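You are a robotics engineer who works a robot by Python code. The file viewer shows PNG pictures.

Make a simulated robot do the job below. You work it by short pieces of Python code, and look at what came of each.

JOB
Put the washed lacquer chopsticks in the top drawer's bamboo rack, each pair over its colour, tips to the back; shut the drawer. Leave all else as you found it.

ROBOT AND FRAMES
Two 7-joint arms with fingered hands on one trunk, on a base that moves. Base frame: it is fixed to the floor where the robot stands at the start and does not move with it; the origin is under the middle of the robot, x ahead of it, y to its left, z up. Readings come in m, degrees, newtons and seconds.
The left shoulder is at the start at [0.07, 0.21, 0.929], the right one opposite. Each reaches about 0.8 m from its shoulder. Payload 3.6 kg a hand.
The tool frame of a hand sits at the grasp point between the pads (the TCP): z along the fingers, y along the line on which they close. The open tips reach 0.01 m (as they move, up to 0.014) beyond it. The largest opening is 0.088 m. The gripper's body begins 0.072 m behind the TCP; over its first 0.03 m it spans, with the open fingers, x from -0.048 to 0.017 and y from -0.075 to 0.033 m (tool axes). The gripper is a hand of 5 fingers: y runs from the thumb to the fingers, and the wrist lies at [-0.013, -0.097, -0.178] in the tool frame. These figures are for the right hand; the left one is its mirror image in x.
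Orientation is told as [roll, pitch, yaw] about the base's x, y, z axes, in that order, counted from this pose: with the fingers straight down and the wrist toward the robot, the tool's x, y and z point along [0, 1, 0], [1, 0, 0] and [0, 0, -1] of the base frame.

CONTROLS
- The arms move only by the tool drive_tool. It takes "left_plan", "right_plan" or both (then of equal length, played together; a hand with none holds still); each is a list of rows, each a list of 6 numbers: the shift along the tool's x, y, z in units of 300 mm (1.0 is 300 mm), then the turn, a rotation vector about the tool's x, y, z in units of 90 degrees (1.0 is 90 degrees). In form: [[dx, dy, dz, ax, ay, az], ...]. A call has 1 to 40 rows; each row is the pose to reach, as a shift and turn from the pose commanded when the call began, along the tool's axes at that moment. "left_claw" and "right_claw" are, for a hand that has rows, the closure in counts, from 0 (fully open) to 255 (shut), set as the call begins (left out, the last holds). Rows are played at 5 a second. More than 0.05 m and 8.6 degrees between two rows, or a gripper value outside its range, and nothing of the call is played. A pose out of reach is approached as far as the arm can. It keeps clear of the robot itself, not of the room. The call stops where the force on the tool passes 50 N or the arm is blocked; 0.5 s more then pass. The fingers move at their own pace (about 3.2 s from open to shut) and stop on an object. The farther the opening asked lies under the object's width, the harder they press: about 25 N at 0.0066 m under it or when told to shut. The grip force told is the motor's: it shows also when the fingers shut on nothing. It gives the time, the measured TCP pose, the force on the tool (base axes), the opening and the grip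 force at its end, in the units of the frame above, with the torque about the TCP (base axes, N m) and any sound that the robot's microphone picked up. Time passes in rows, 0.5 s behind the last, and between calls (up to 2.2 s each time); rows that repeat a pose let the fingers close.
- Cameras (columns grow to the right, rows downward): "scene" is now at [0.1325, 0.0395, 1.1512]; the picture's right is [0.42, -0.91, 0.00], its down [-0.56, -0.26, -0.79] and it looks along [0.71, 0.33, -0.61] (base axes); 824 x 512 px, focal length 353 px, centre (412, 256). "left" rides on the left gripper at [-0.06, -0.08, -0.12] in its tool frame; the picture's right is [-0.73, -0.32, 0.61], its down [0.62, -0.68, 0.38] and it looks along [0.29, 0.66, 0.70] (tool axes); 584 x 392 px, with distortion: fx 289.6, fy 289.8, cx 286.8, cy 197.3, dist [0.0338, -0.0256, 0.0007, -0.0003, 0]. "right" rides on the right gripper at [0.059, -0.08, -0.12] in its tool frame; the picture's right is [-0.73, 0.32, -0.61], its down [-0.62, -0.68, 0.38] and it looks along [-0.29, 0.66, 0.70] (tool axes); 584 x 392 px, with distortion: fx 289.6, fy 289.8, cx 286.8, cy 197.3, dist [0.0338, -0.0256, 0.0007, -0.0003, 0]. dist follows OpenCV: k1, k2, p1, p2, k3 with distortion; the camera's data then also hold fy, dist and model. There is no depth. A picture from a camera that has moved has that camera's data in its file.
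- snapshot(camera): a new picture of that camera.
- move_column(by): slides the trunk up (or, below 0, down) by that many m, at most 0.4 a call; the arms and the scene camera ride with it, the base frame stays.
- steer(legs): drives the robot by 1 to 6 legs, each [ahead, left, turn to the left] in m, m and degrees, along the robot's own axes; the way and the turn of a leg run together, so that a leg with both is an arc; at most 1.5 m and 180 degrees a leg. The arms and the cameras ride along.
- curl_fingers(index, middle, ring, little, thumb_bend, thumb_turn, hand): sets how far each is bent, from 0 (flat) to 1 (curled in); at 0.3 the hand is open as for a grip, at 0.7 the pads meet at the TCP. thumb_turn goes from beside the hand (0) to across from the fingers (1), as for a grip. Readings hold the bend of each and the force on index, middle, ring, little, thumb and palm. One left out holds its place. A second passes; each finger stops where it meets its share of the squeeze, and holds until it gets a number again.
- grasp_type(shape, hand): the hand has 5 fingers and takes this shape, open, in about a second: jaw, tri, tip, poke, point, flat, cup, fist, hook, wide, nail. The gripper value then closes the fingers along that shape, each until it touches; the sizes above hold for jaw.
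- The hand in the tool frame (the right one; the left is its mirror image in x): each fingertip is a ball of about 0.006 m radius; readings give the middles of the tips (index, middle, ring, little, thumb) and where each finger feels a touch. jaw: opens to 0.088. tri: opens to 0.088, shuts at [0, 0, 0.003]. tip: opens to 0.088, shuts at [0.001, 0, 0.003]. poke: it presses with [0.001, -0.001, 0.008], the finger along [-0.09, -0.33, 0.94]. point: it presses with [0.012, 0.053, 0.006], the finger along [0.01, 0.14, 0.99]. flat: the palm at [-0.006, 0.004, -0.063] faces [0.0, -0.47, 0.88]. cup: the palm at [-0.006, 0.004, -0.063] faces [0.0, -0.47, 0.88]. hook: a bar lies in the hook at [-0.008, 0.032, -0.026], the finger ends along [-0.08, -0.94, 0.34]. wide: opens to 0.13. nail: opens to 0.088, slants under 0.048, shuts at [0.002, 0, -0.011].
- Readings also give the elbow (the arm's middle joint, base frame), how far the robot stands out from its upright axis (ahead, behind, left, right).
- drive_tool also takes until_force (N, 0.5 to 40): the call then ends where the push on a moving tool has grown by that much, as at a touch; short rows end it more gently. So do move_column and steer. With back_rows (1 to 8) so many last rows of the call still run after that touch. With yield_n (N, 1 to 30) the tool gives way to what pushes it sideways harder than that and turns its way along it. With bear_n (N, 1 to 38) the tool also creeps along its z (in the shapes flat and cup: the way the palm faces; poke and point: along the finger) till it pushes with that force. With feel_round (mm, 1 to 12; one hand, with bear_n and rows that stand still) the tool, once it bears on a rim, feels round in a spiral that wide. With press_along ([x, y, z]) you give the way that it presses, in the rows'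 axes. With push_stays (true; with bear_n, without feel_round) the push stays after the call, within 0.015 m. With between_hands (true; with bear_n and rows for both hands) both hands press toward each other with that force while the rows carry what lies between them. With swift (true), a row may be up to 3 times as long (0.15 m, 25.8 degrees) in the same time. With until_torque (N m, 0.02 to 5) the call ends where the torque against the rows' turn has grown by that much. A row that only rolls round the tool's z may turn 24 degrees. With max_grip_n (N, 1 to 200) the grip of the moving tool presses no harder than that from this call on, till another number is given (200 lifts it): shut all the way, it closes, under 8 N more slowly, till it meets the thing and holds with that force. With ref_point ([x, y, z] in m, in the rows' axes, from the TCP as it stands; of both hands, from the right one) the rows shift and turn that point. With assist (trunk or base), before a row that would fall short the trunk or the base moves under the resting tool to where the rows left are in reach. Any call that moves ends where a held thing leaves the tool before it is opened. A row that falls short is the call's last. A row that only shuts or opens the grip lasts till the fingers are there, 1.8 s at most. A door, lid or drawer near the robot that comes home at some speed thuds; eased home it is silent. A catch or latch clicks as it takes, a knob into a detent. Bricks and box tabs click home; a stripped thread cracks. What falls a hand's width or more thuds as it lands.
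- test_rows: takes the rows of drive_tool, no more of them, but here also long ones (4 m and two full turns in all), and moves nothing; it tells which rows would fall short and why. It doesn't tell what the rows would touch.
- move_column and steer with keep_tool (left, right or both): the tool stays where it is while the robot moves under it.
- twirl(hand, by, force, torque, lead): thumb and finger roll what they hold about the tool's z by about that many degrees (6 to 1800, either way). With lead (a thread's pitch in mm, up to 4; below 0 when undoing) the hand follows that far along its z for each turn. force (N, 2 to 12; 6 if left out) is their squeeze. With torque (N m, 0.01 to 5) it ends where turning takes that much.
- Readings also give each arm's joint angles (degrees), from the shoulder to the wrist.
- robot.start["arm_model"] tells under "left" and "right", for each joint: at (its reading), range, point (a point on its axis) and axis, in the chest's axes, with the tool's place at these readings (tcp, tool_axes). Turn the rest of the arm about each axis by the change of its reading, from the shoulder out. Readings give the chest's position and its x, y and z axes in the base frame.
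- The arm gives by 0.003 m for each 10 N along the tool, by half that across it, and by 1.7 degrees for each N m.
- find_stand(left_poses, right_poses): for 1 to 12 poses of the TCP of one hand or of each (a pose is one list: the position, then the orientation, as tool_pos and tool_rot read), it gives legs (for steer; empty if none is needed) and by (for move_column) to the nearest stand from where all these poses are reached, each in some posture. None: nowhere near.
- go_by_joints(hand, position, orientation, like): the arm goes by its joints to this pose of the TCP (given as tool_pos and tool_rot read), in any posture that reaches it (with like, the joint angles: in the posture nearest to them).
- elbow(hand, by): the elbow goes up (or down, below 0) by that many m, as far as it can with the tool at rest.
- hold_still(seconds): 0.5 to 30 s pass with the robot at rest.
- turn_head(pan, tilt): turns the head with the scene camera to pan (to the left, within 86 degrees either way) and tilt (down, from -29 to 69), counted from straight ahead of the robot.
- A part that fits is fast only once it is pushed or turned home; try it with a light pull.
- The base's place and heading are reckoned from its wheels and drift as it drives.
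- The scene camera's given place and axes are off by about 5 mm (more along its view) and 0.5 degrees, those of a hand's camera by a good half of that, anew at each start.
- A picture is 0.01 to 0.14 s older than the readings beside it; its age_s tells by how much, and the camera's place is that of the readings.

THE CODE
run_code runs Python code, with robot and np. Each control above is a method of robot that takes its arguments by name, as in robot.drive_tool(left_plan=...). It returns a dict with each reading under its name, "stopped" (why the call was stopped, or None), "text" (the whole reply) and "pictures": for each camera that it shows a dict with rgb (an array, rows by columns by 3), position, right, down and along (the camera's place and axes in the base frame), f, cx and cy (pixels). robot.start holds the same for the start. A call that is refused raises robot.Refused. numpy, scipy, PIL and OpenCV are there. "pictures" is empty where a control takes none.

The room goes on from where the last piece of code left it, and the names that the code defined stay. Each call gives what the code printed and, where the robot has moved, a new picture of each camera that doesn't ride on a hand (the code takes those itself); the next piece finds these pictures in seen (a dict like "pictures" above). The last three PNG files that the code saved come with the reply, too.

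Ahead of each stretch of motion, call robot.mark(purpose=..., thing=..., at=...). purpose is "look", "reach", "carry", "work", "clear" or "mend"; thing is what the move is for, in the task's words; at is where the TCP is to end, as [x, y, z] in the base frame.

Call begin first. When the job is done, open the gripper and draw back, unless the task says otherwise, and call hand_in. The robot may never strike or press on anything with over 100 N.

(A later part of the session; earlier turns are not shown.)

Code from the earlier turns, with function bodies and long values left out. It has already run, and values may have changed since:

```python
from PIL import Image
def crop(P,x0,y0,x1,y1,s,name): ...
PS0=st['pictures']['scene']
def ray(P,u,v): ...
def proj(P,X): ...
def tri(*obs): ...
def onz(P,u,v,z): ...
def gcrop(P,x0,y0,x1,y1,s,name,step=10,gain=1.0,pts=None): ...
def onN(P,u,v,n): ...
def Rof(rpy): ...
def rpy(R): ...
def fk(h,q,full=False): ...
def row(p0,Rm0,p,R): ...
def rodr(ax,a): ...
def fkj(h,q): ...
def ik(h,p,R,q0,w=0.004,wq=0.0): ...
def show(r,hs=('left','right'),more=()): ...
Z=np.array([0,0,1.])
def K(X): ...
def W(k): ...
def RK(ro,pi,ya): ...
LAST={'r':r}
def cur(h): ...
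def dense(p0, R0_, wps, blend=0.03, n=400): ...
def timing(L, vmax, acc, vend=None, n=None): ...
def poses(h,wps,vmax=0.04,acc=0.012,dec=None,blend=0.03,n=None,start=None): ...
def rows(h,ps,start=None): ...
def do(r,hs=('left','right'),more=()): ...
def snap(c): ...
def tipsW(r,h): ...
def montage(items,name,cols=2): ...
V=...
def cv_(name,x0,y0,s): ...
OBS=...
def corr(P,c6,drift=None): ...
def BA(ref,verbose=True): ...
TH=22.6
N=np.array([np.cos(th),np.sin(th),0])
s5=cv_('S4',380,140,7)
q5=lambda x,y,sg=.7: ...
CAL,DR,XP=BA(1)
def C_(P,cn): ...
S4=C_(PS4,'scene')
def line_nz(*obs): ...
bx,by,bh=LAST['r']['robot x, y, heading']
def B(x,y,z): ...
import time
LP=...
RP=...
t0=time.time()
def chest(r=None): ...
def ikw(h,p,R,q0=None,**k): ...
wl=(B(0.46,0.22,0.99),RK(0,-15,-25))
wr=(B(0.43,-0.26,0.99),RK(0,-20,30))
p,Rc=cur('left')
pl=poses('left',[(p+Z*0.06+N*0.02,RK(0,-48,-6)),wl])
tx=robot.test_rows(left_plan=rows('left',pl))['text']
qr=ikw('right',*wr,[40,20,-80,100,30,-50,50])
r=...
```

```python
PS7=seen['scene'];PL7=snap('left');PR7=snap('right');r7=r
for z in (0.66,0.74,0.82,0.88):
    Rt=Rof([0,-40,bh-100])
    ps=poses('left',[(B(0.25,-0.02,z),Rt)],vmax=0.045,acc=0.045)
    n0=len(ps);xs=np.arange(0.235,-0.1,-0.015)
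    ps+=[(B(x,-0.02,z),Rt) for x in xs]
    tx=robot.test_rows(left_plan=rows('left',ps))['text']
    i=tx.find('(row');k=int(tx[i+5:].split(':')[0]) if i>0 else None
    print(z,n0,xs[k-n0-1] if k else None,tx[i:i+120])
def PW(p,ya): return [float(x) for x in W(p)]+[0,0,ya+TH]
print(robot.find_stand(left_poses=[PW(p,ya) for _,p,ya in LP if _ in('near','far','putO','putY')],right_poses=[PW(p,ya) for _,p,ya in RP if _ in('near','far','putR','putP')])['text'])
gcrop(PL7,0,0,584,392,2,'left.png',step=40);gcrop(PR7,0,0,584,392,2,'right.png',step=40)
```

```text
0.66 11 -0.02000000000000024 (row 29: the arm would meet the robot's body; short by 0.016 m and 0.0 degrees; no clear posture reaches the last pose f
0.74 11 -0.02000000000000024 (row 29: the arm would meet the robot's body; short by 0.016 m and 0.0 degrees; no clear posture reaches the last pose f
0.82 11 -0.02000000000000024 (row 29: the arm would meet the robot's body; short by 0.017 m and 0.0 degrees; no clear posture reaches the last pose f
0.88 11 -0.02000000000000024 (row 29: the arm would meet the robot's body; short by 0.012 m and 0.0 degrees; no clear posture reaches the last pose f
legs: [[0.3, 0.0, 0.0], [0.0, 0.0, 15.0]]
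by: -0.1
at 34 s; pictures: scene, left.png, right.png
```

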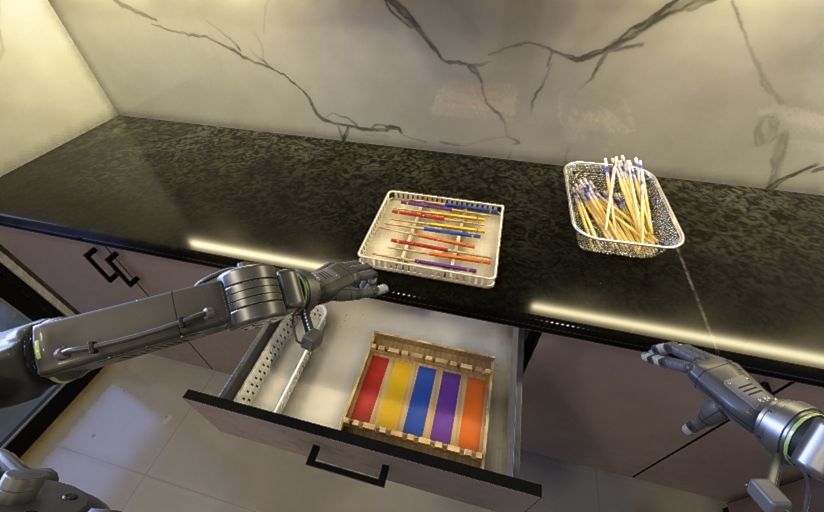

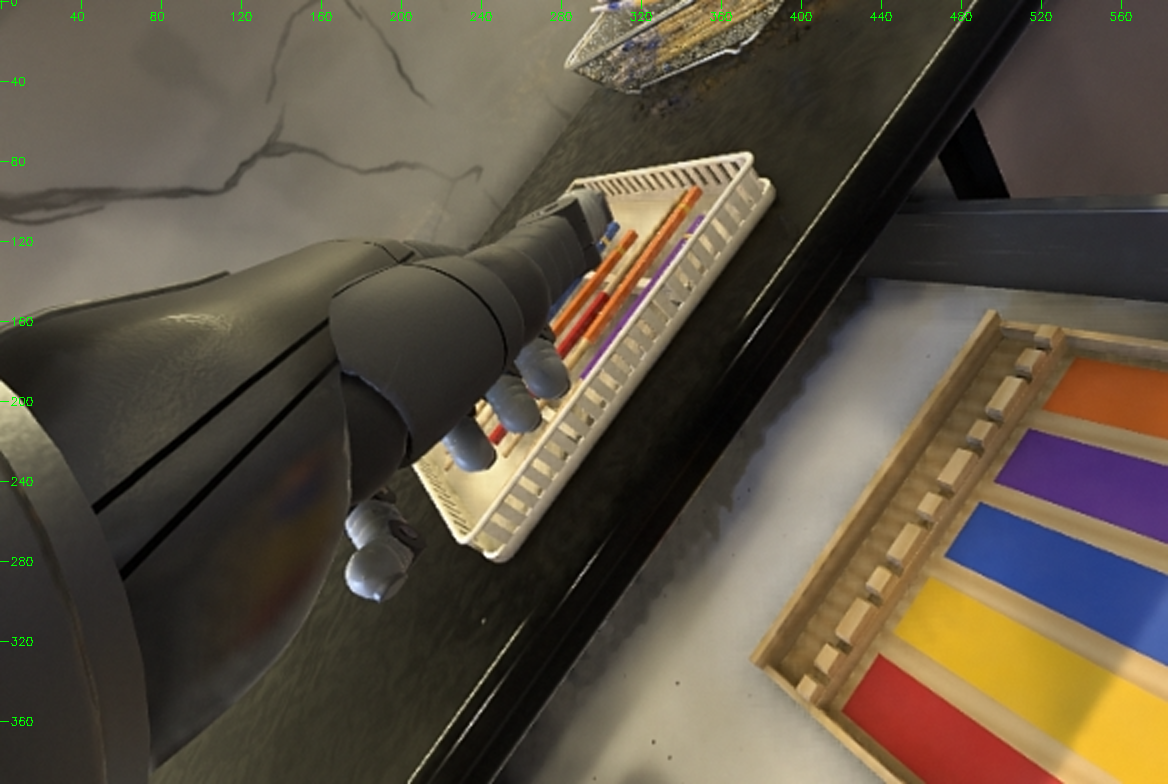

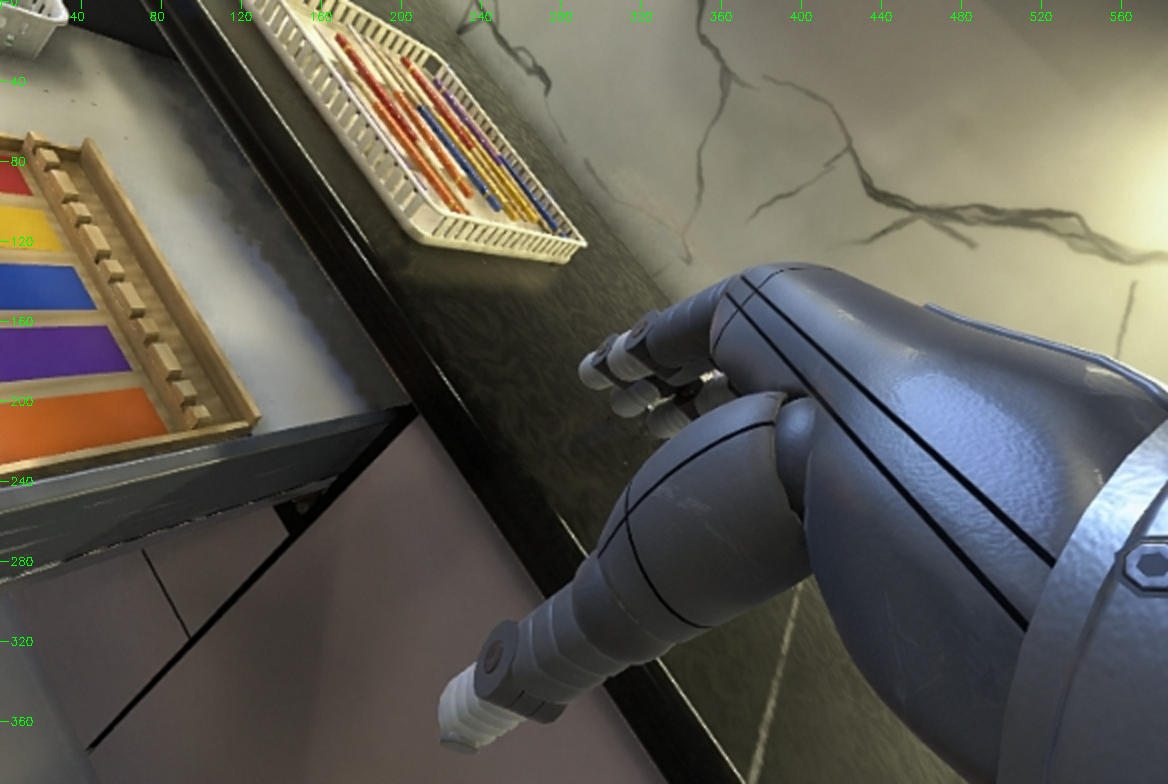

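```python
robot.mark(purpose='reach',thing='lacquer chopsticks',at=list(cur('left')[0]+W([0.246,0.115,0])))
r=do(robot.steer(legs=[[0.245,0.117,1.0]]))
if r['stopped'] is None:
    r=do(robot.turn_head(pan=0,tilt=67),())
    r=do(robot.grasp_type(shape='tip',hand='left'),('left',),('left_fingertips','left_bend'))
PS8=snap('scene');PL8=snap('left');PR8=snap('right');r8=r
gcrop(PL8,0,0,584,392,2,'left.png',step=40);gcrop(PR8,0,0,584,392,2,'right.png',step=40)
```

```text
t 36.8 stopped None base [0.0855, 0.1812, 22.6] chest [0.088, 0.1847, 1.2689]
left K [0.6105 0.3567 0.9895] rot [-0.1, -14.8, -1.3] F [-0.9, 0.5, -0.3] gap 0.0265 grip 0.1 ff [0.0, 0.0, 0.0, 0.1, 0.0, 0.1] q [22.6, 71.5, -43.9, 129.5, 32.0, -42.1, 42.1]
right K [ 0.5817 -0.1223  0.9894] rot [-0.1, -20.0, 53.6] F [0.0, -0.5, 0.6] gap 0.0877 grip 0.0 ff [0.1, 0.0, 0.0, 0.0, 0.0, 0.0] q [13.9, 88.3, -45.0, 129.4, 21.2, -16.2, 53.0]
t 38.0 stopped None base [0.0855, 0.1812, 22.6] chest [0.0869, 0.1831, 1.2688]
t 39.0 stopped None base [0.0855, 0.1812, 22.6] chest [0.0868, 0.1831, 1.2688]
left K [0.6088 0.3556 0.9903] rot [0.0, -14.8, -1.3] F [-0.4, -0.7, 0.8] gap 0.0821 grip 0.1 ff [0.0, 0.0, 0.0, 0.0, 0.1, 0.1] q [22.5, 71.5, -43.8, 129.5, 32.0, -42.1, 42.2]
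left_fingertips [[-0.0009, 0.0479, 0.0016], [0.007, -0.0009, -0.0353], [0.0215, -0.0049, -0.0434], [0.0319, -0.0089, -0.0497], [-0.0045, -0.0454, 0.0032]]
left_bend [0.31, 0.9, 0.93, 0.95, 0.32, 0.93]
at 39 s; pictures: scene, left.png, right.png
```

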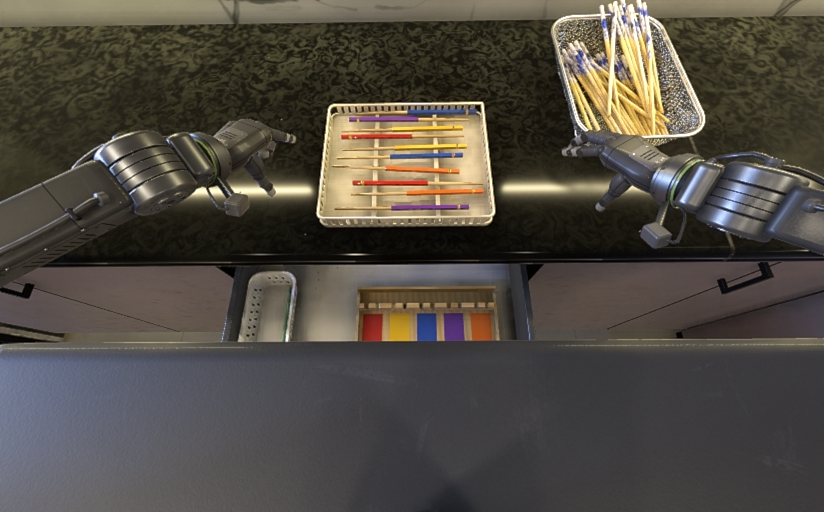

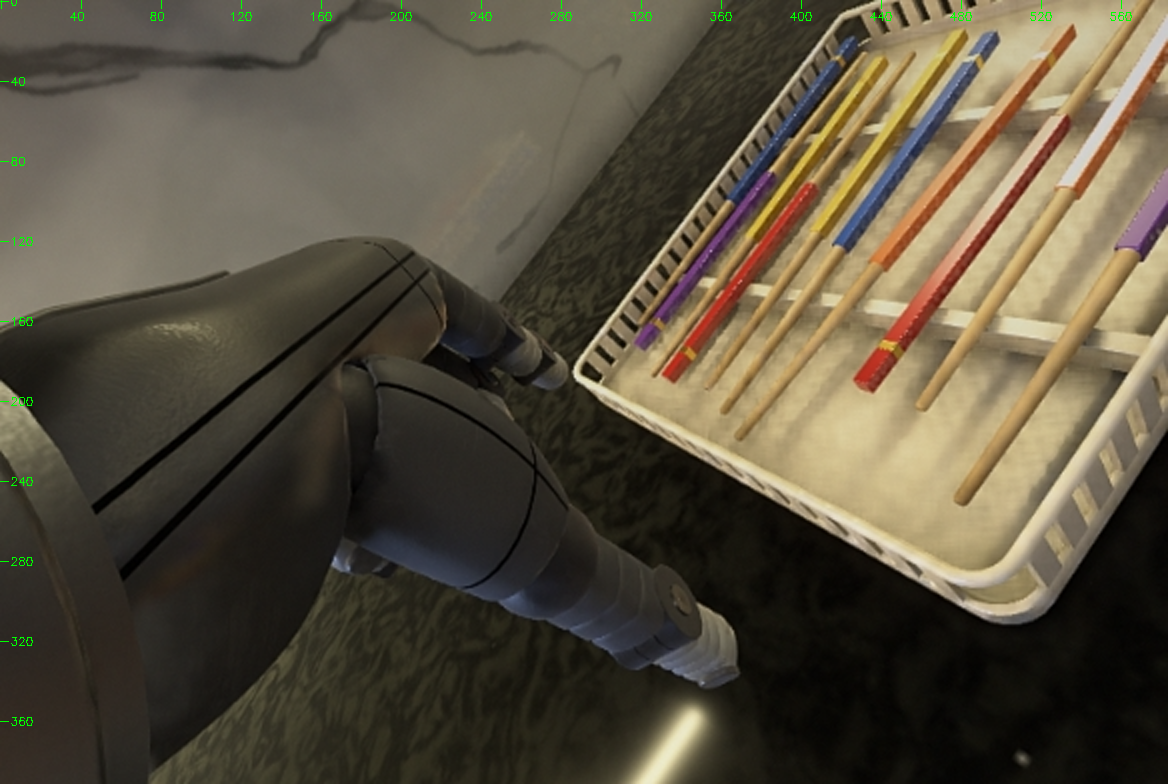

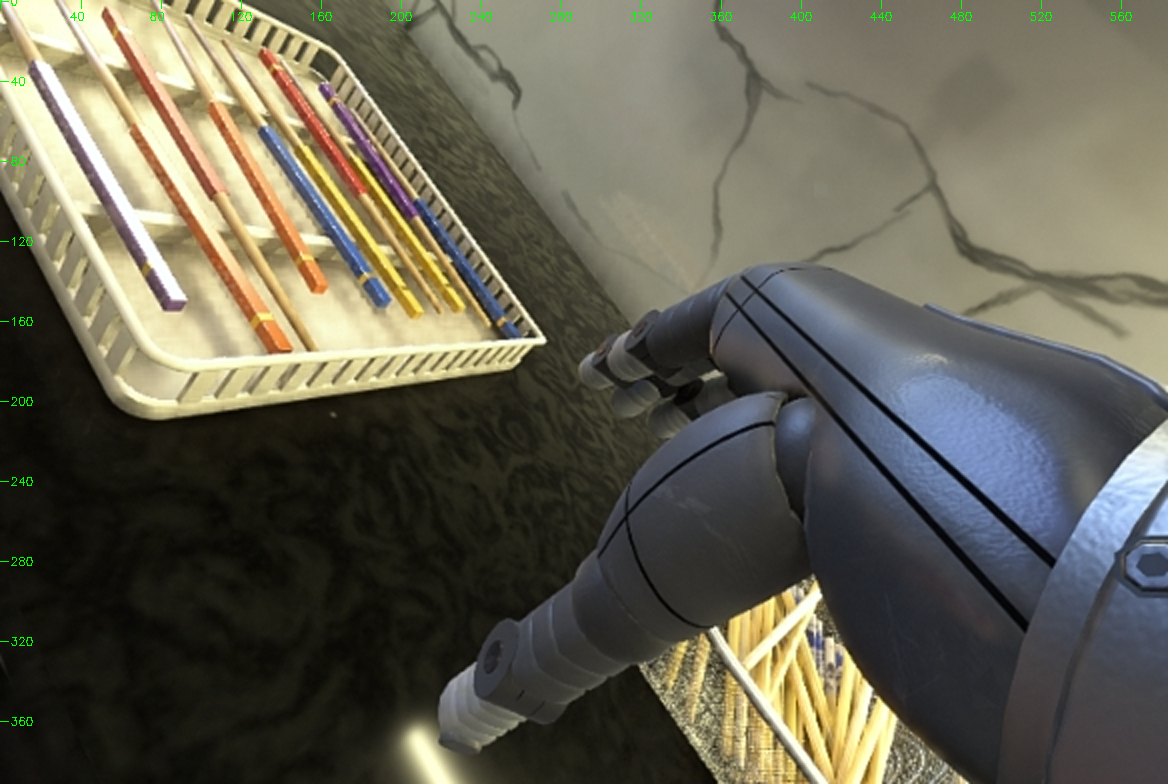

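```python
gcrop(PS8,325,100,495,220,8,'a.png',gain=1.1)
gcrop(PL8,305,0,584,265,5,'b.png',gain=1.1,step=20)
gcrop(PR8,0,0,280,185,5,'c.png',gain=1.0,step=20)
```

```text
at 39 s; pictures: a.png, b.png, c.png
```

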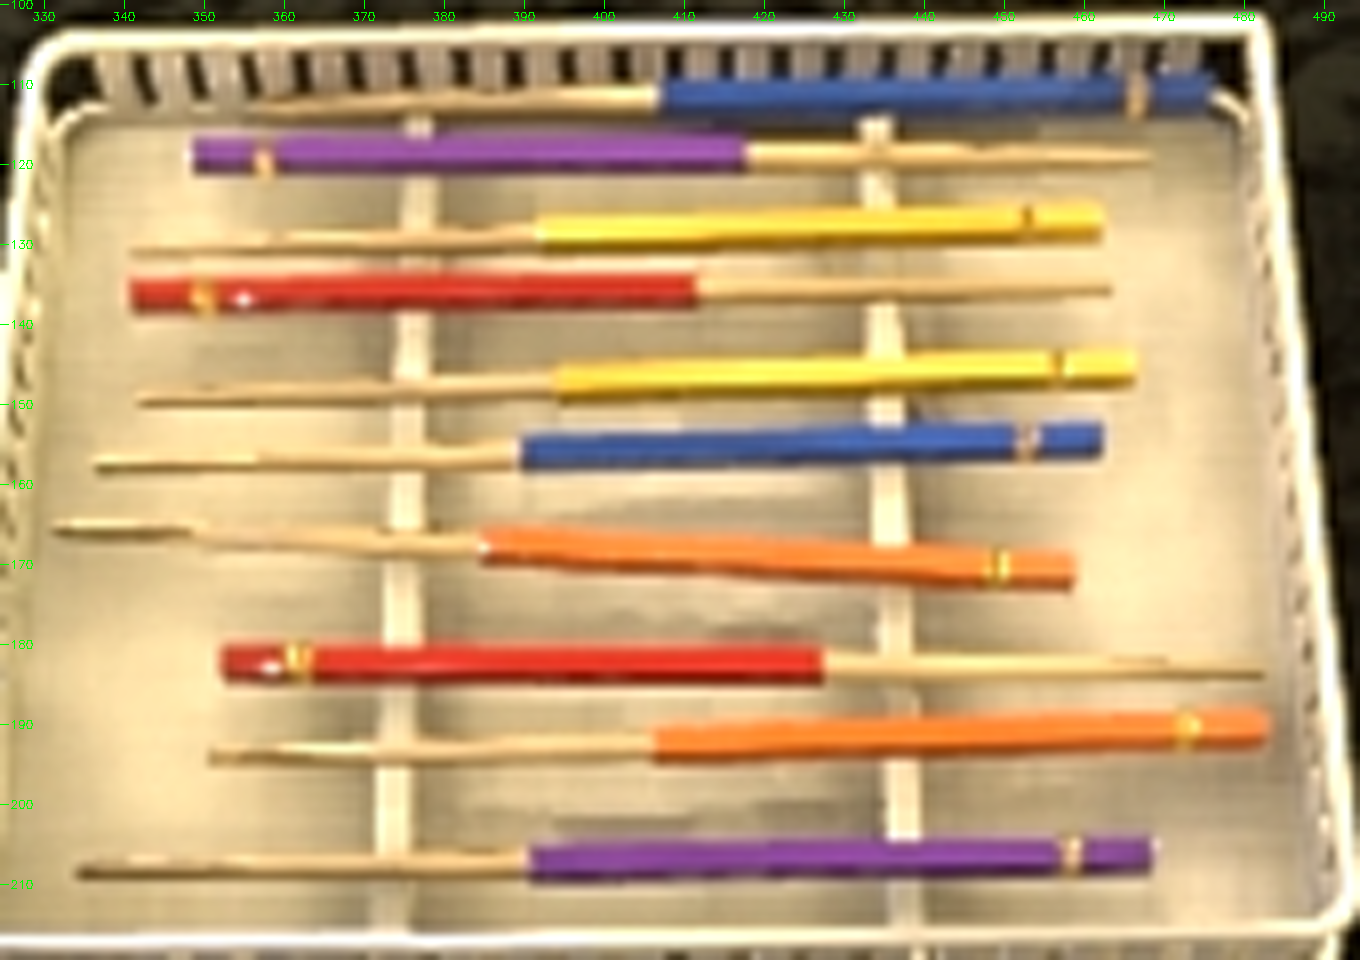

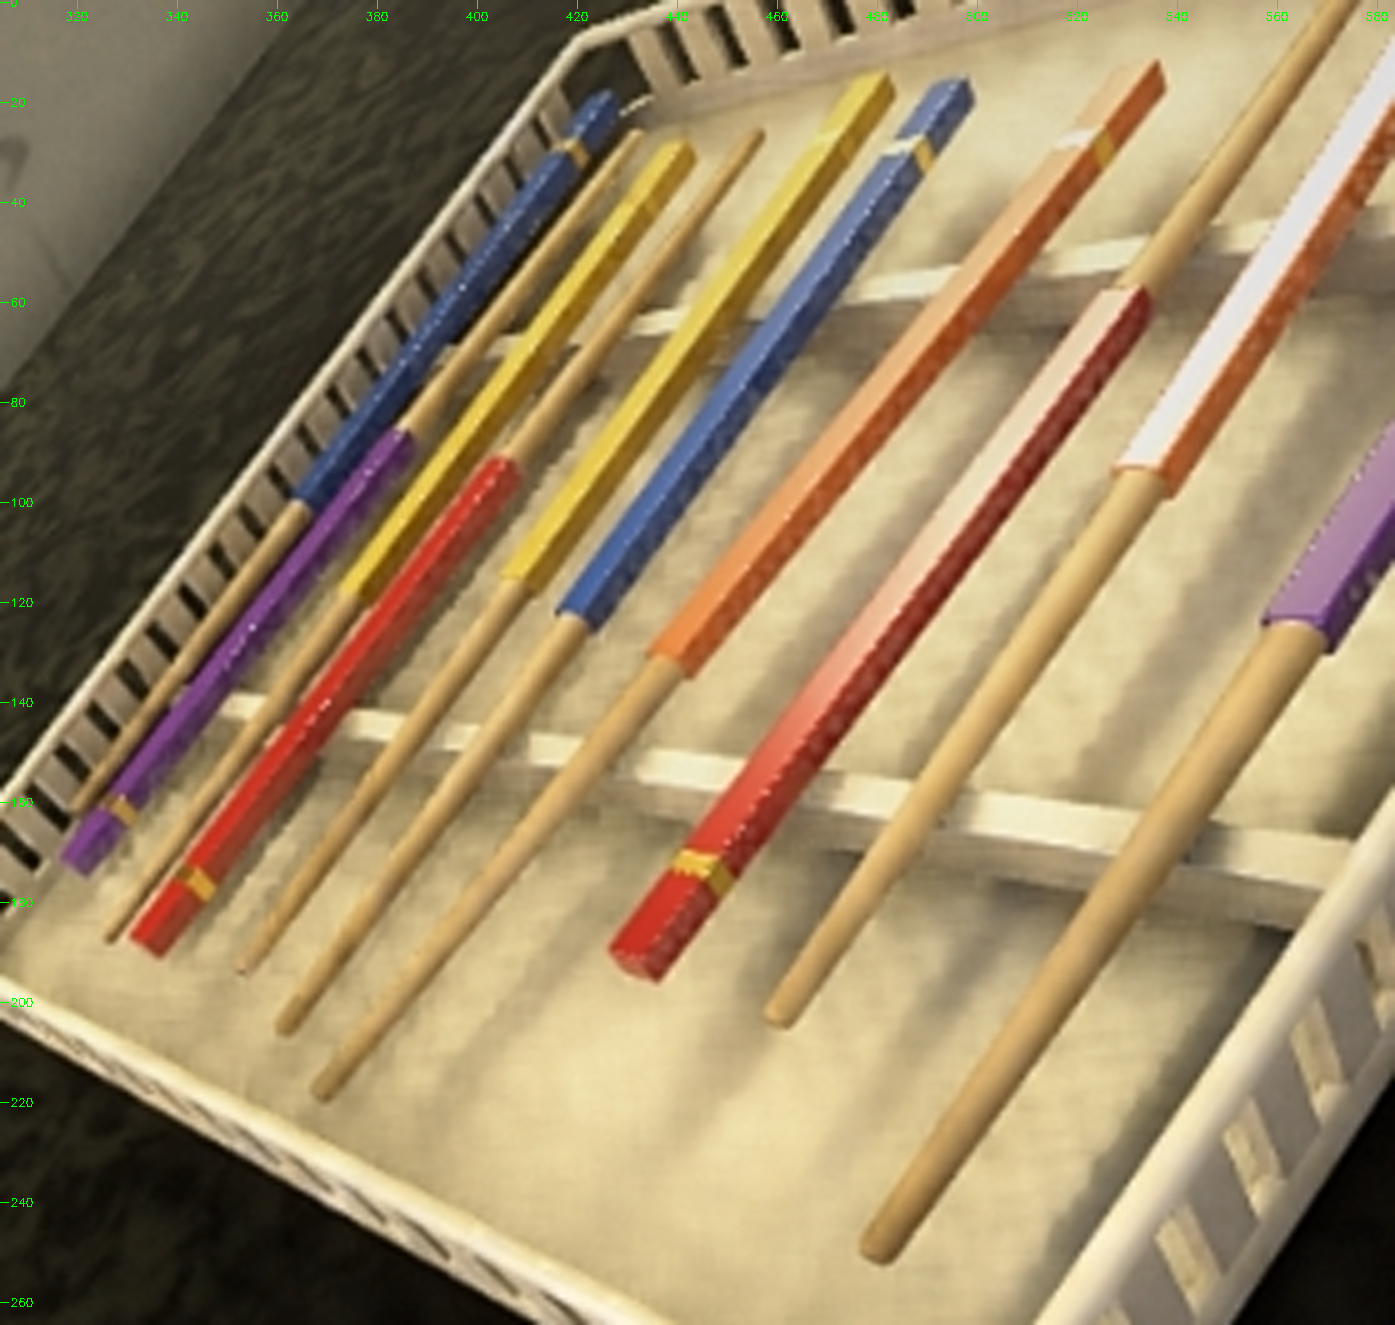

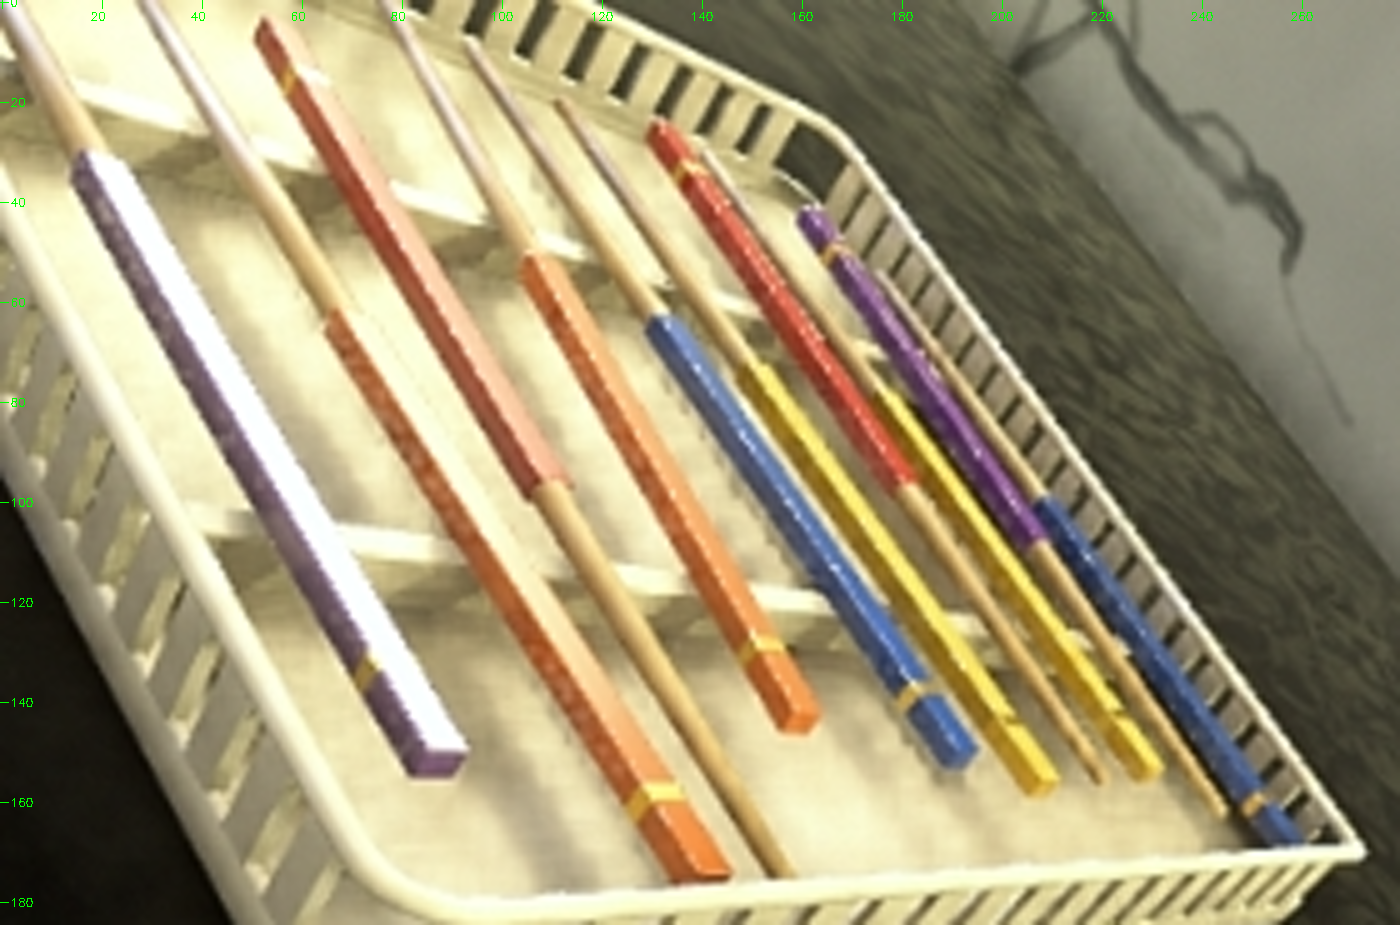

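```python
montage([(PS8,350,280,505,345,8,1.5),(PS7,340,328,500,470,8,1.1)],'a.png',1)
im=Image.open('a.png');A_=np.array(im);Image.fromarray(np.vstack([A_[:520],A_[1136:]])).save('a.png')
gcrop(PL7,370,145,584,392,6,'b.png',gain=1.7,step=20)
gcrop(PR7,0,60,140,240,7,'c.png',gain=1.5,step=20)
```

```text
at 39 s; pictures: a.png, b.png, c.png
```

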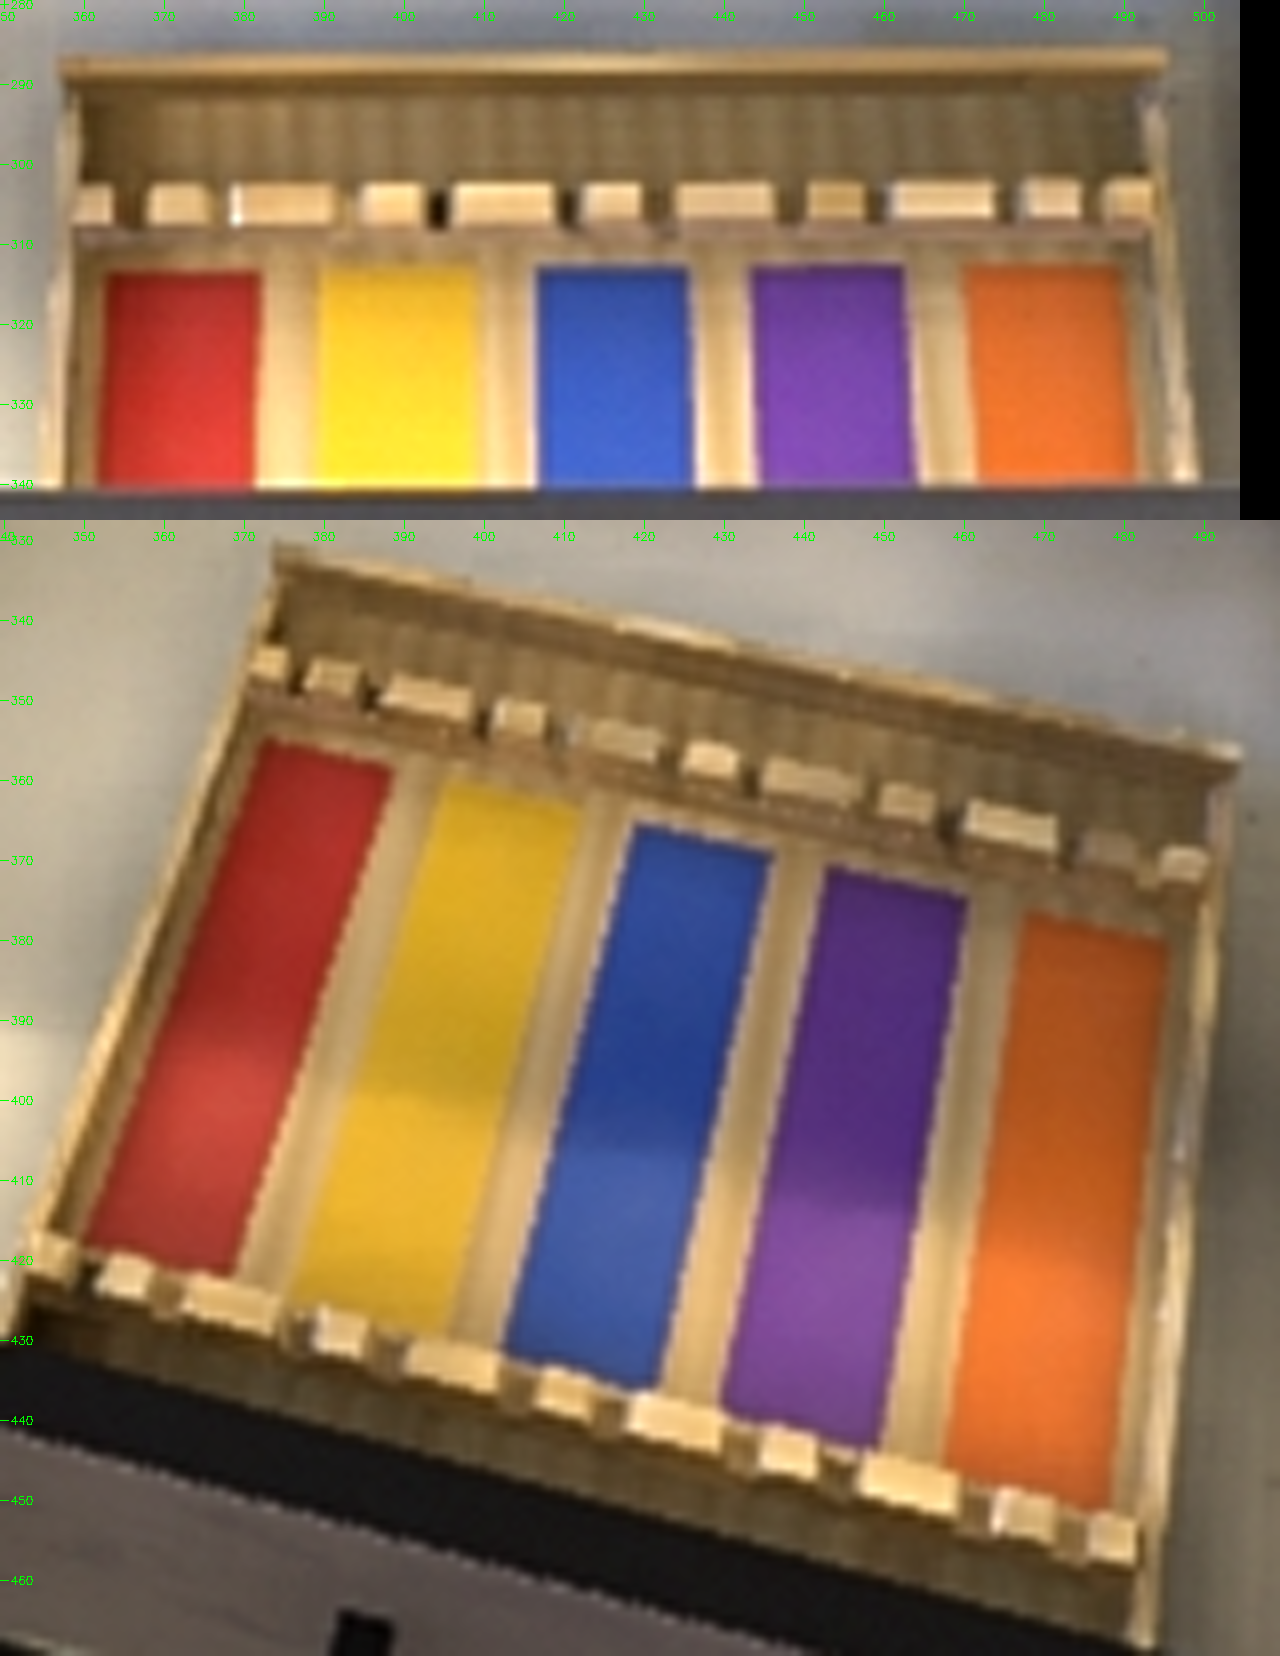

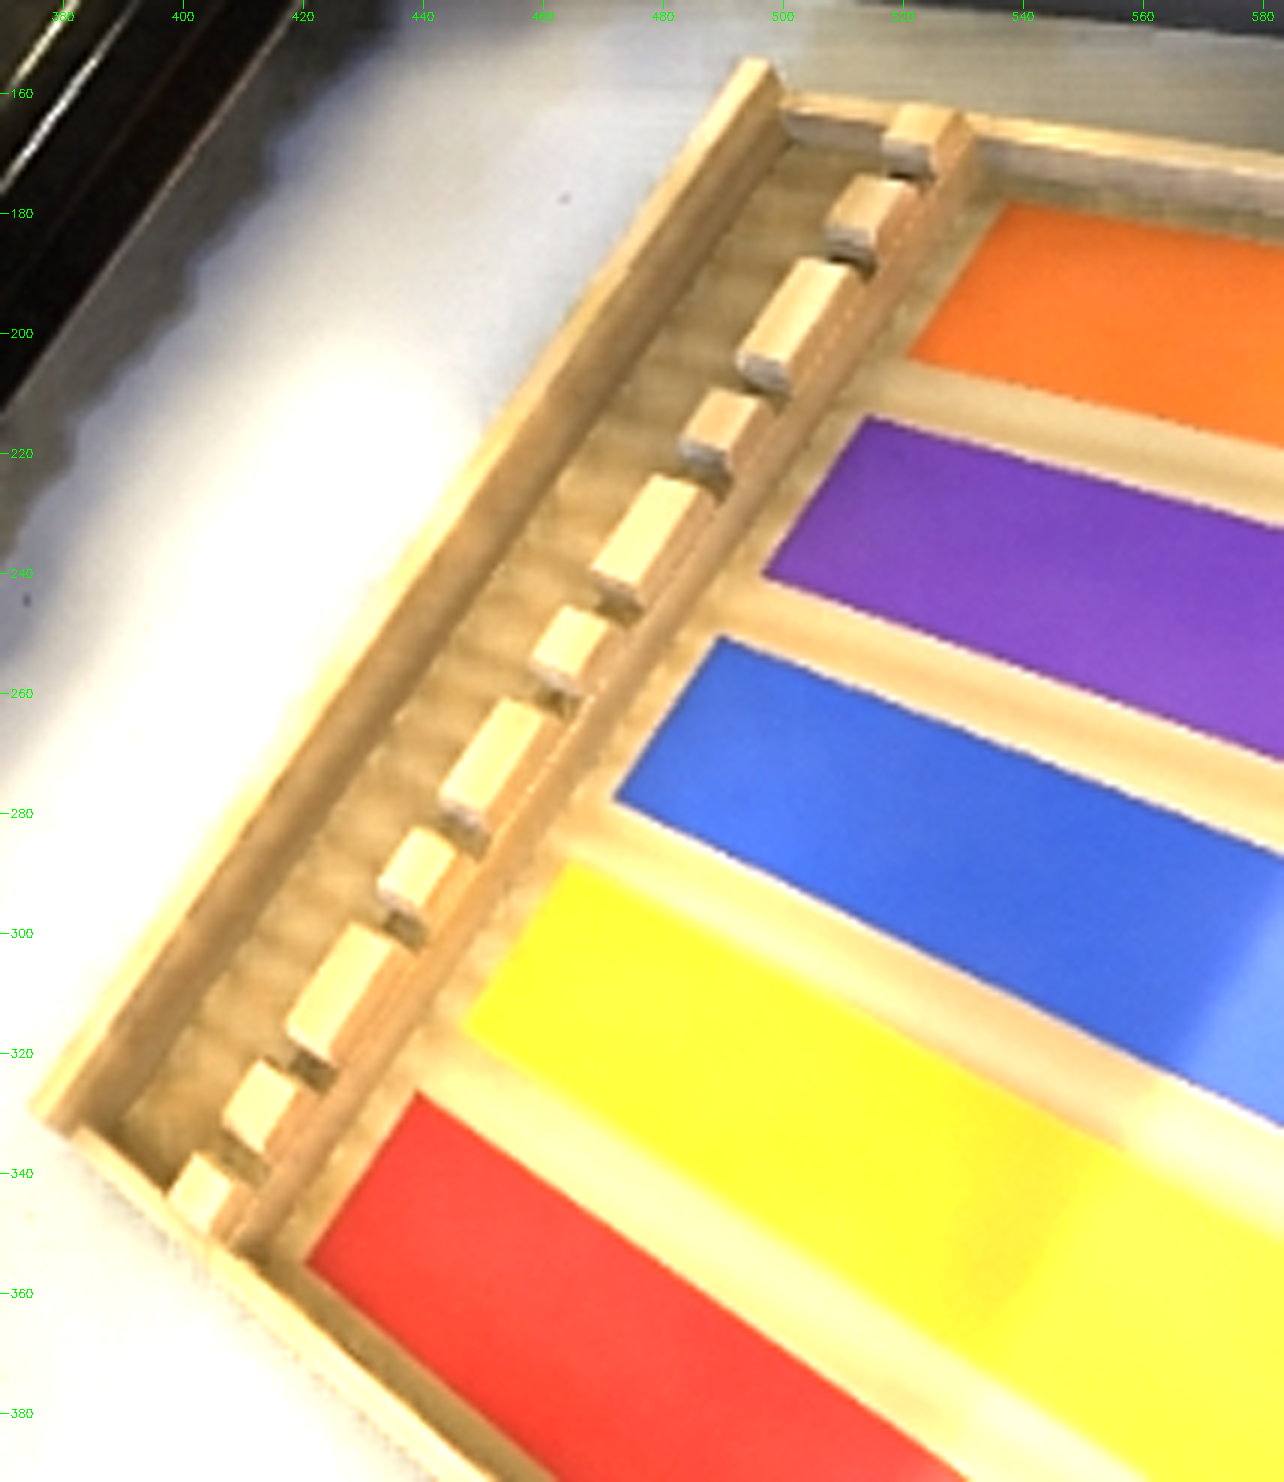

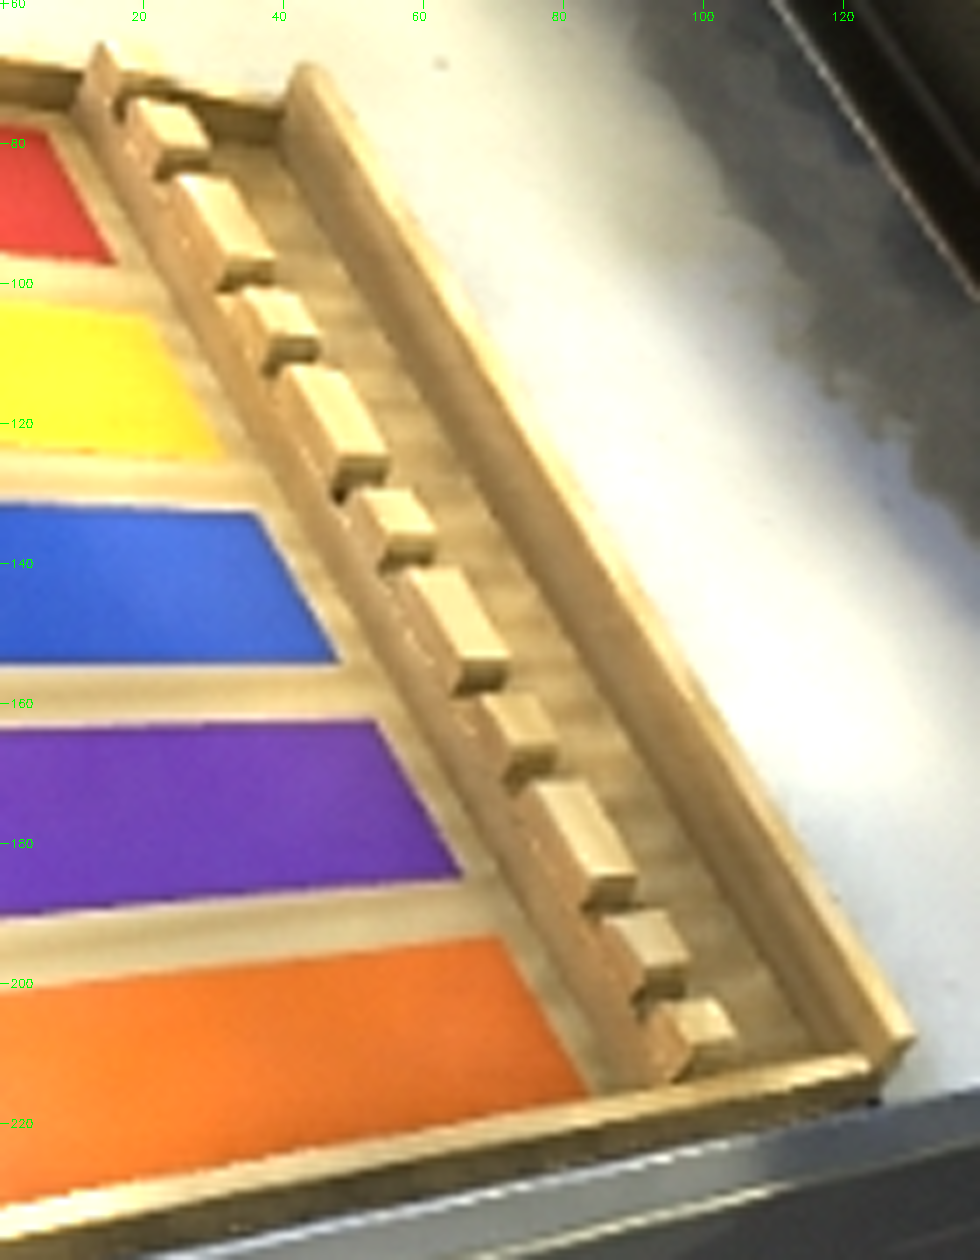

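```python
V.update({'S7':(PS7,'scene',1),'L7':(PL7,'left',1),'R7':(PR7,'right',1),'S8':(PS8,'scene',2),'L8':(PL8,'left',2),'R8':(PR8,'right',2)})
s8=cv_('S8',325,100,8);l8=cv_('L8',305,0,5);r8_=cv_('R8',0,0,5)
Sd={0:dict(E=(1153,856),M=(528,863),T=(77,871)),1:dict(E=(1269,725),M=(654,746),T=(208,756)),2:dict(E=(221,663),M=(824,665),T=(1265,673)),3:dict(E=(1075,571),M=(482,546),T=(52,529)),4:dict(E=(1103,440),M=(520,453),T=(94,465)),5:dict(E=(1137,367),M=(554,385),T=(137,400)),6:dict(E=(130,296),M=(698,290),T=(1111,288)),7:dict(E=(1103,221),M=(537,235),T=(130,251)),8:dict(E=(191,157),M=(746,154),T=(1152,158)),9:dict(E=(1213,95),M=(659,99),T=(245,108))}
Ld={0:dict(M=(1298,637),T=(878,1250)),1:dict(M=(1143,481),T=(778,1019)),2:dict(E=(635,966),M=(1128,300)),3:dict(E=(1141,76),M=(674,664),T=(321,1095)),4:dict(E=(952,88),M=(579,620),T=(284,1030)),5:dict(E=(875,83),M=(520,584),T=(243,969)),6:dict(E=(145,946),M=(504,466),T=(759,132)),7:dict(E=(680,149),M=(356,594),T=(109,938)),8:dict(E=(75,865),M=(403,437),T=(638,132)),9:dict(E=(606,98),M=(303,503),T=(75,808))}
Rd={0:dict(E=(435,763),M=(100,166)),1:dict(M=(350,322)),2:dict(E=(277,30),M=(548,490)),3:dict(E=(795,723),M=(541,265)),4:dict(E=(958,757),M=(661,323),T=(470,40)),5:dict(E=(1042,785),M=(752,372),T=(560,103)),6:dict(E=(661,127),M=(905,487),T=(1102,780)),7:dict(E=(1149,771),M=(884,396)),8:dict(E=(809,213),M=(1035,543),T=(1223,813)),9:dict(M=(1045,504),T=(880,274))}
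S4d={0:dict(E=(734,582),M=(238,514)),1:dict(E=(848,525),M=(357,467)),2:dict(E=(52,375),M=(503,439)),3:dict(E=(715,417),M=(264,340)),4:dict(E=(759,350),M=(311,297)),5:dict(E=(793,314),M=(349,261)),6:dict(E=(63,178),M=(474,228)),7:dict(E=(793,234),M=(362,187)),8:dict(E=(134,120),M=(532,167)),9:dict(E=(894,180),M=(476,133))}
for i in range(10):
    for k in 'EMT':
        o=[f(*d[i][k],0.5) for f,d in((s8,Sd),(l8,Ld),(r8_,Rd),(s5,S4d)) if k in d[i]]
        if len(o)>1: OBS[f'{k}{i}']=o
sa=cv_('S8',350,280,8);sb=lambda x,y,sg=.5:('S7',340+x/8-.5,328+(y-520)/8-.5,sg);la=cv_('L7',370,145,6);ra=cv_('R7',0,60,7)
OBS.update({'k_redL':[sa(106,272),sb(262,738),la(302,1265),ra(46,127)],'k_redR':[sa(263,271),sb(396,766),la(416,1089),ra(118,265)],
'k_blueL':[sa(536,267),sb(635,820),la(612,798),ra(258,512)],'k_blueR':[sa(690,266),sb(776,851),la(720,634),ra(342,663)],
'k_purL':[sa(750,265),sb(828,863),la(760,574),ra(375,718)],'k_purR':[sa(905,264),sb(971,895),la(866,413),ra(465,879)],
'k_orL':[sa(963,264),sb(1024,908),la(905,356),ra(499,935)],'k_orR':[sa(1120,263),sb(1170,938),la(1008,201)],
'b1':[sa(179,204),sb(335,678),la(260,1094),ra(167,124)],'b3':[sa(392,203),sb(520,717),la(415,865),ra(281,314)],'b5':[sa(612,201),sb(711,759),la(569,638),ra(397,512)],'b7':[sa(835,200),sb(907,801),la(720,418),ra(518,718)],'b9':[sa(1052,199),sb(1110,848),la(866,201),ra(648,935)]})
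t0=time.time();CAL,DR,XP=BA(2);print(time.time()-t0)
for k in XP:
    if k[0] in 'kb' or k in('tLft','tRft','j1'): print(k,K(XP[k]))
S8=C_(PS8,'scene');S7=corr(PS7,CAL['scene'],DR[1])
for i in range(10):
    if f'T{i}' not in XP: XP[f'T{i}']=onz(S8,*s8(*Sd[i]['T'])[1:3],XP[f'M{i}'][2]-0.001)
    E,M,T=[K(XP[f'{k}{i}']) for k in 'EMT'];print(i,E,M,T,round(np.linalg.norm(M-E),4),round(np.linalg.norm(T-E),4))
for xy in((126,1278),(341,1335),(565,1393),(788,1453),(1024,1515)): print('front',K(onz(S7,*sb(*xy)[1:3],XP['b5'][2])))
```

```text
rms 0.4114504253973066 max 3.248127013049384
scene [-2.7797  0.8317  3.3021] [-0.5407 -0.4116  0.587 ] sd [1.9564 1.4177 0.9685] [0.127  0.1531 0.1123]
left [-2.2382  4.3283  4.2276] [-0.0462  0.2439 -0.1013] sd [0.8307 0.8659 0.9789] [0.1621 0.1582 0.1217]
right [ 0.2977 -0.4977  0.9414] [-0.1045 -0.1837 -0.0953] sd [0.976  1.1457 1.2609] [0.1648 0.1322 0.1159]
{0: (array([ 0.6789, -2.225 ]), np.float64(0.12923713491014255)), 1: (array([-0.4714, -1.3984]), np.float64(0.21268340378920725))}
7.749147176742554
tLft [0.4873 0.288  0.7491]
tRft [0.4876 0.1361 0.7488]
j1 [ 0.5212 -0.1191  0.6254]
blueL [0.5177 0.1374 0.671 ]
blueR [0.5184 0.0944 0.67  ]
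k_redL [0.4442 0.2588 0.6672]
k_redR [0.4444 0.2144 0.6672]
k_blueL [0.4444 0.1377 0.6673]
k_blueR [0.4445 0.0937 0.6671]
k_purL [0.4444 0.0774 0.6676]
k_purR [0.4447 0.0333 0.6671]
k_orL [0.4444 0.0174 0.6676]
k_orR [ 0.4443 -0.0262  0.668 ]
b1 [0.4557 0.2355 0.6939]
b3 [0.4566 0.1763 0.6927]
b5 [0.4564 0.116  0.693 ]
b7 [0.4559 0.056  0.6936]
b9 [ 0.4558 -0.004   0.694 ]
0 [0.5923 0.0398 0.8811] [0.5923 0.1842 0.8803] [0.5914 0.2883 0.881 ] 0.1444 0.2485
1 [0.6275 0.0105 0.8812] [0.6241 0.1553 0.8803] [0.6224 0.2602 0.8796] 0.1449 0.2497
2 [0.6476 0.2587 0.8807] [0.6451 0.1147 0.8809] [0.6442 0.0095 0.8799] 0.144 0.2492
3 [0.6709 0.0539 0.8808] [0.6805 0.197  0.8804] [0.6863 0.3019 0.8815] 0.1434 0.2485
4 [0.7101 0.0449 0.8816] [0.7074 0.1884 0.8808] [0.7051 0.2931 0.8811] 0.1435 0.2482
5 [0.7315 0.0361 0.8819] [0.7289 0.1796 0.8807] [0.7268 0.2841 0.8796] 0.1436 0.2481
6 [0.757  0.2881 0.8822] [0.7582 0.1448 0.8811] [0.7582 0.04   0.8799] 0.1434 0.2482
7 [0.7778 0.0414 0.8819] [0.7748 0.1848 0.8819] [0.7726 0.2893 0.8805] 0.1435 0.2479
8 [0.8019 0.2752 0.8818] [0.8007 0.1324 0.8814] [0.8    0.0273 0.8807] 0.1428 0.2479
9 [0.8209 0.0096 0.8814] [0.8207 0.1542 0.8811] [0.8216 0.2595 0.8798] 0.1445 0.2499
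front [0.2716 0.236  0.693 ]
front [0.2717 0.1759 0.693 ]
front [0.2721 0.1151 0.693 ]
front [0.272  0.0563 0.693 ]
front [ 0.2722 -0.0041  0.693 ]
at 39 s; pictures: none, as the robot has not moved
```

```python
L8=C_(PL8,'left');R8=C_(PR8,'right')
print('front rim',line_nz((S8,*s8(700,937)[1:3]),(L8,*l8(1240,1040)[1:3]),(R8,*r8_(160,480)[1:3])))
print('back rim',line_nz((S8,*s8(700,31)[1:3]),(L8,*l8(300,425)[1:3]),(R8,*r8_(1100,490)[1:3])))
print('ribs',K(onz(S8,*s8(902,800)[1:3],0.877)),K(onz(S8,*s8(394,800)[1:3],0.877)),K(onz(S8,*s8(878,190)[1:3],0.877)))
print('width',K(onz(R8,*r8_(421,752)[1:3],0.885)),K(onz(R8,*r8_(470,750)[1:3],0.885)),K(onz(L8,*l8(1262,622)[1:3],0.8843)),K(onz(L8,*l8(1323,622)[1:3],0.8843)))
ST={i:(K(XP[f'E{i}']),K(XP[f'T{i}'])) for i in range(10)}
GD=0.103
def gpose(i,dn=0,dz=0,pitch=0):
    E,T=ST[i];u=(T-E)/np.linalg.norm(T-E);g=E+u*GD;ul=u*np.sign(u[1]);ya=np.degrees(np.arctan2(-ul[0],ul[1]))
    return g,ya
g,ya=gpose(0);print(g,ya)
hv=(W(g+[0,0,0.038]),RK(0,0,ya))
pl=poses('left',[hv],vmax=0.028,acc=0.008,dec=0.005)
tx=robot.test_rows(left_plan=rows('left',pl+[(W(g),hv[1])]))['text'];print(len(pl),tx)
if tx.startswith('every'):
    robot.mark(purpose='reach',thing='purple lacquer chopstick',at=list(W(g)))
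    r=do(robot.drive_tool(left_plan=rows('left',pl),left_claw=213),('left',),('left_fingertips','left_bend','left_elbow'))
    PS9=snap('scene');PL9=snap('left');PR9=snap('right');r9=r;T9=tipsW(r,'left')[[0,4]]
    gcrop(PL9,0,0,584,392,2,'left.png',step=40,pts=proj(C_(PL9,'left'),np.vstack([T9,W(g)])));gcrop(PR9,0,0,584,392,2,'right.png',step=40,pts=proj(C_(PR9,'right'),T9))
```

```text
front rim [0.5655 0.8954]
back rim [0.8356 0.8906]
ribs [0.6119 0.0966 0.877 ] [0.6132 0.216  0.877 ] [0.7951 0.0971 0.877 ]
width [0.5878 0.038  0.885 ] [0.5956 0.0388 0.885 ] [0.595  0.185  0.8843] [0.5884 0.1845 0.8843]
[0.592  0.1428 0.8811] 0.204482163682456
12 every row is in reach
left fingertips at the last pose, as now bent (base frame): [[0.537, 0.378, 0.878], [0.489, 0.366, 0.915], [0.479, 0.379, 0.923], [0.472, 0.385, 0.93], [0.452, 0.338, 0.877]]
t 41.9 stopped None base [0.0855, 0.1812, 22.6] chest [0.0884, 0.1816, 1.2688]
left K [0.5922 0.1438 0.9185] rot [0.2, 0.1, 22.7] F [0.1, 0.3, 0.1] gap 0.0131 grip 0.1 ff [0.0, 0.0, 0.0, 0.0, 0.1, 0.0] q [77.7, 21.0, -110.8, 113.7, 31.3, -80.8, 107.1]
   left joints allow a turn about the tool's z of [70.0, -100.0]
left_fingertips [[-0.001, 0.0125, 0.0041], [0.0067, -0.0031, -0.0398], [0.0212, -0.0068, -0.0458], [0.0313, -0.0068, -0.0511], [0.0002, -0.0138, 0.0029]]
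left_bend [0.63, 0.93, 0.95, 0.96, 0.64, 1.0]
left_elbow [0.3016, 0.5917, 1.1982]
at 42 s; pictures: scene, left.png, right.png
```

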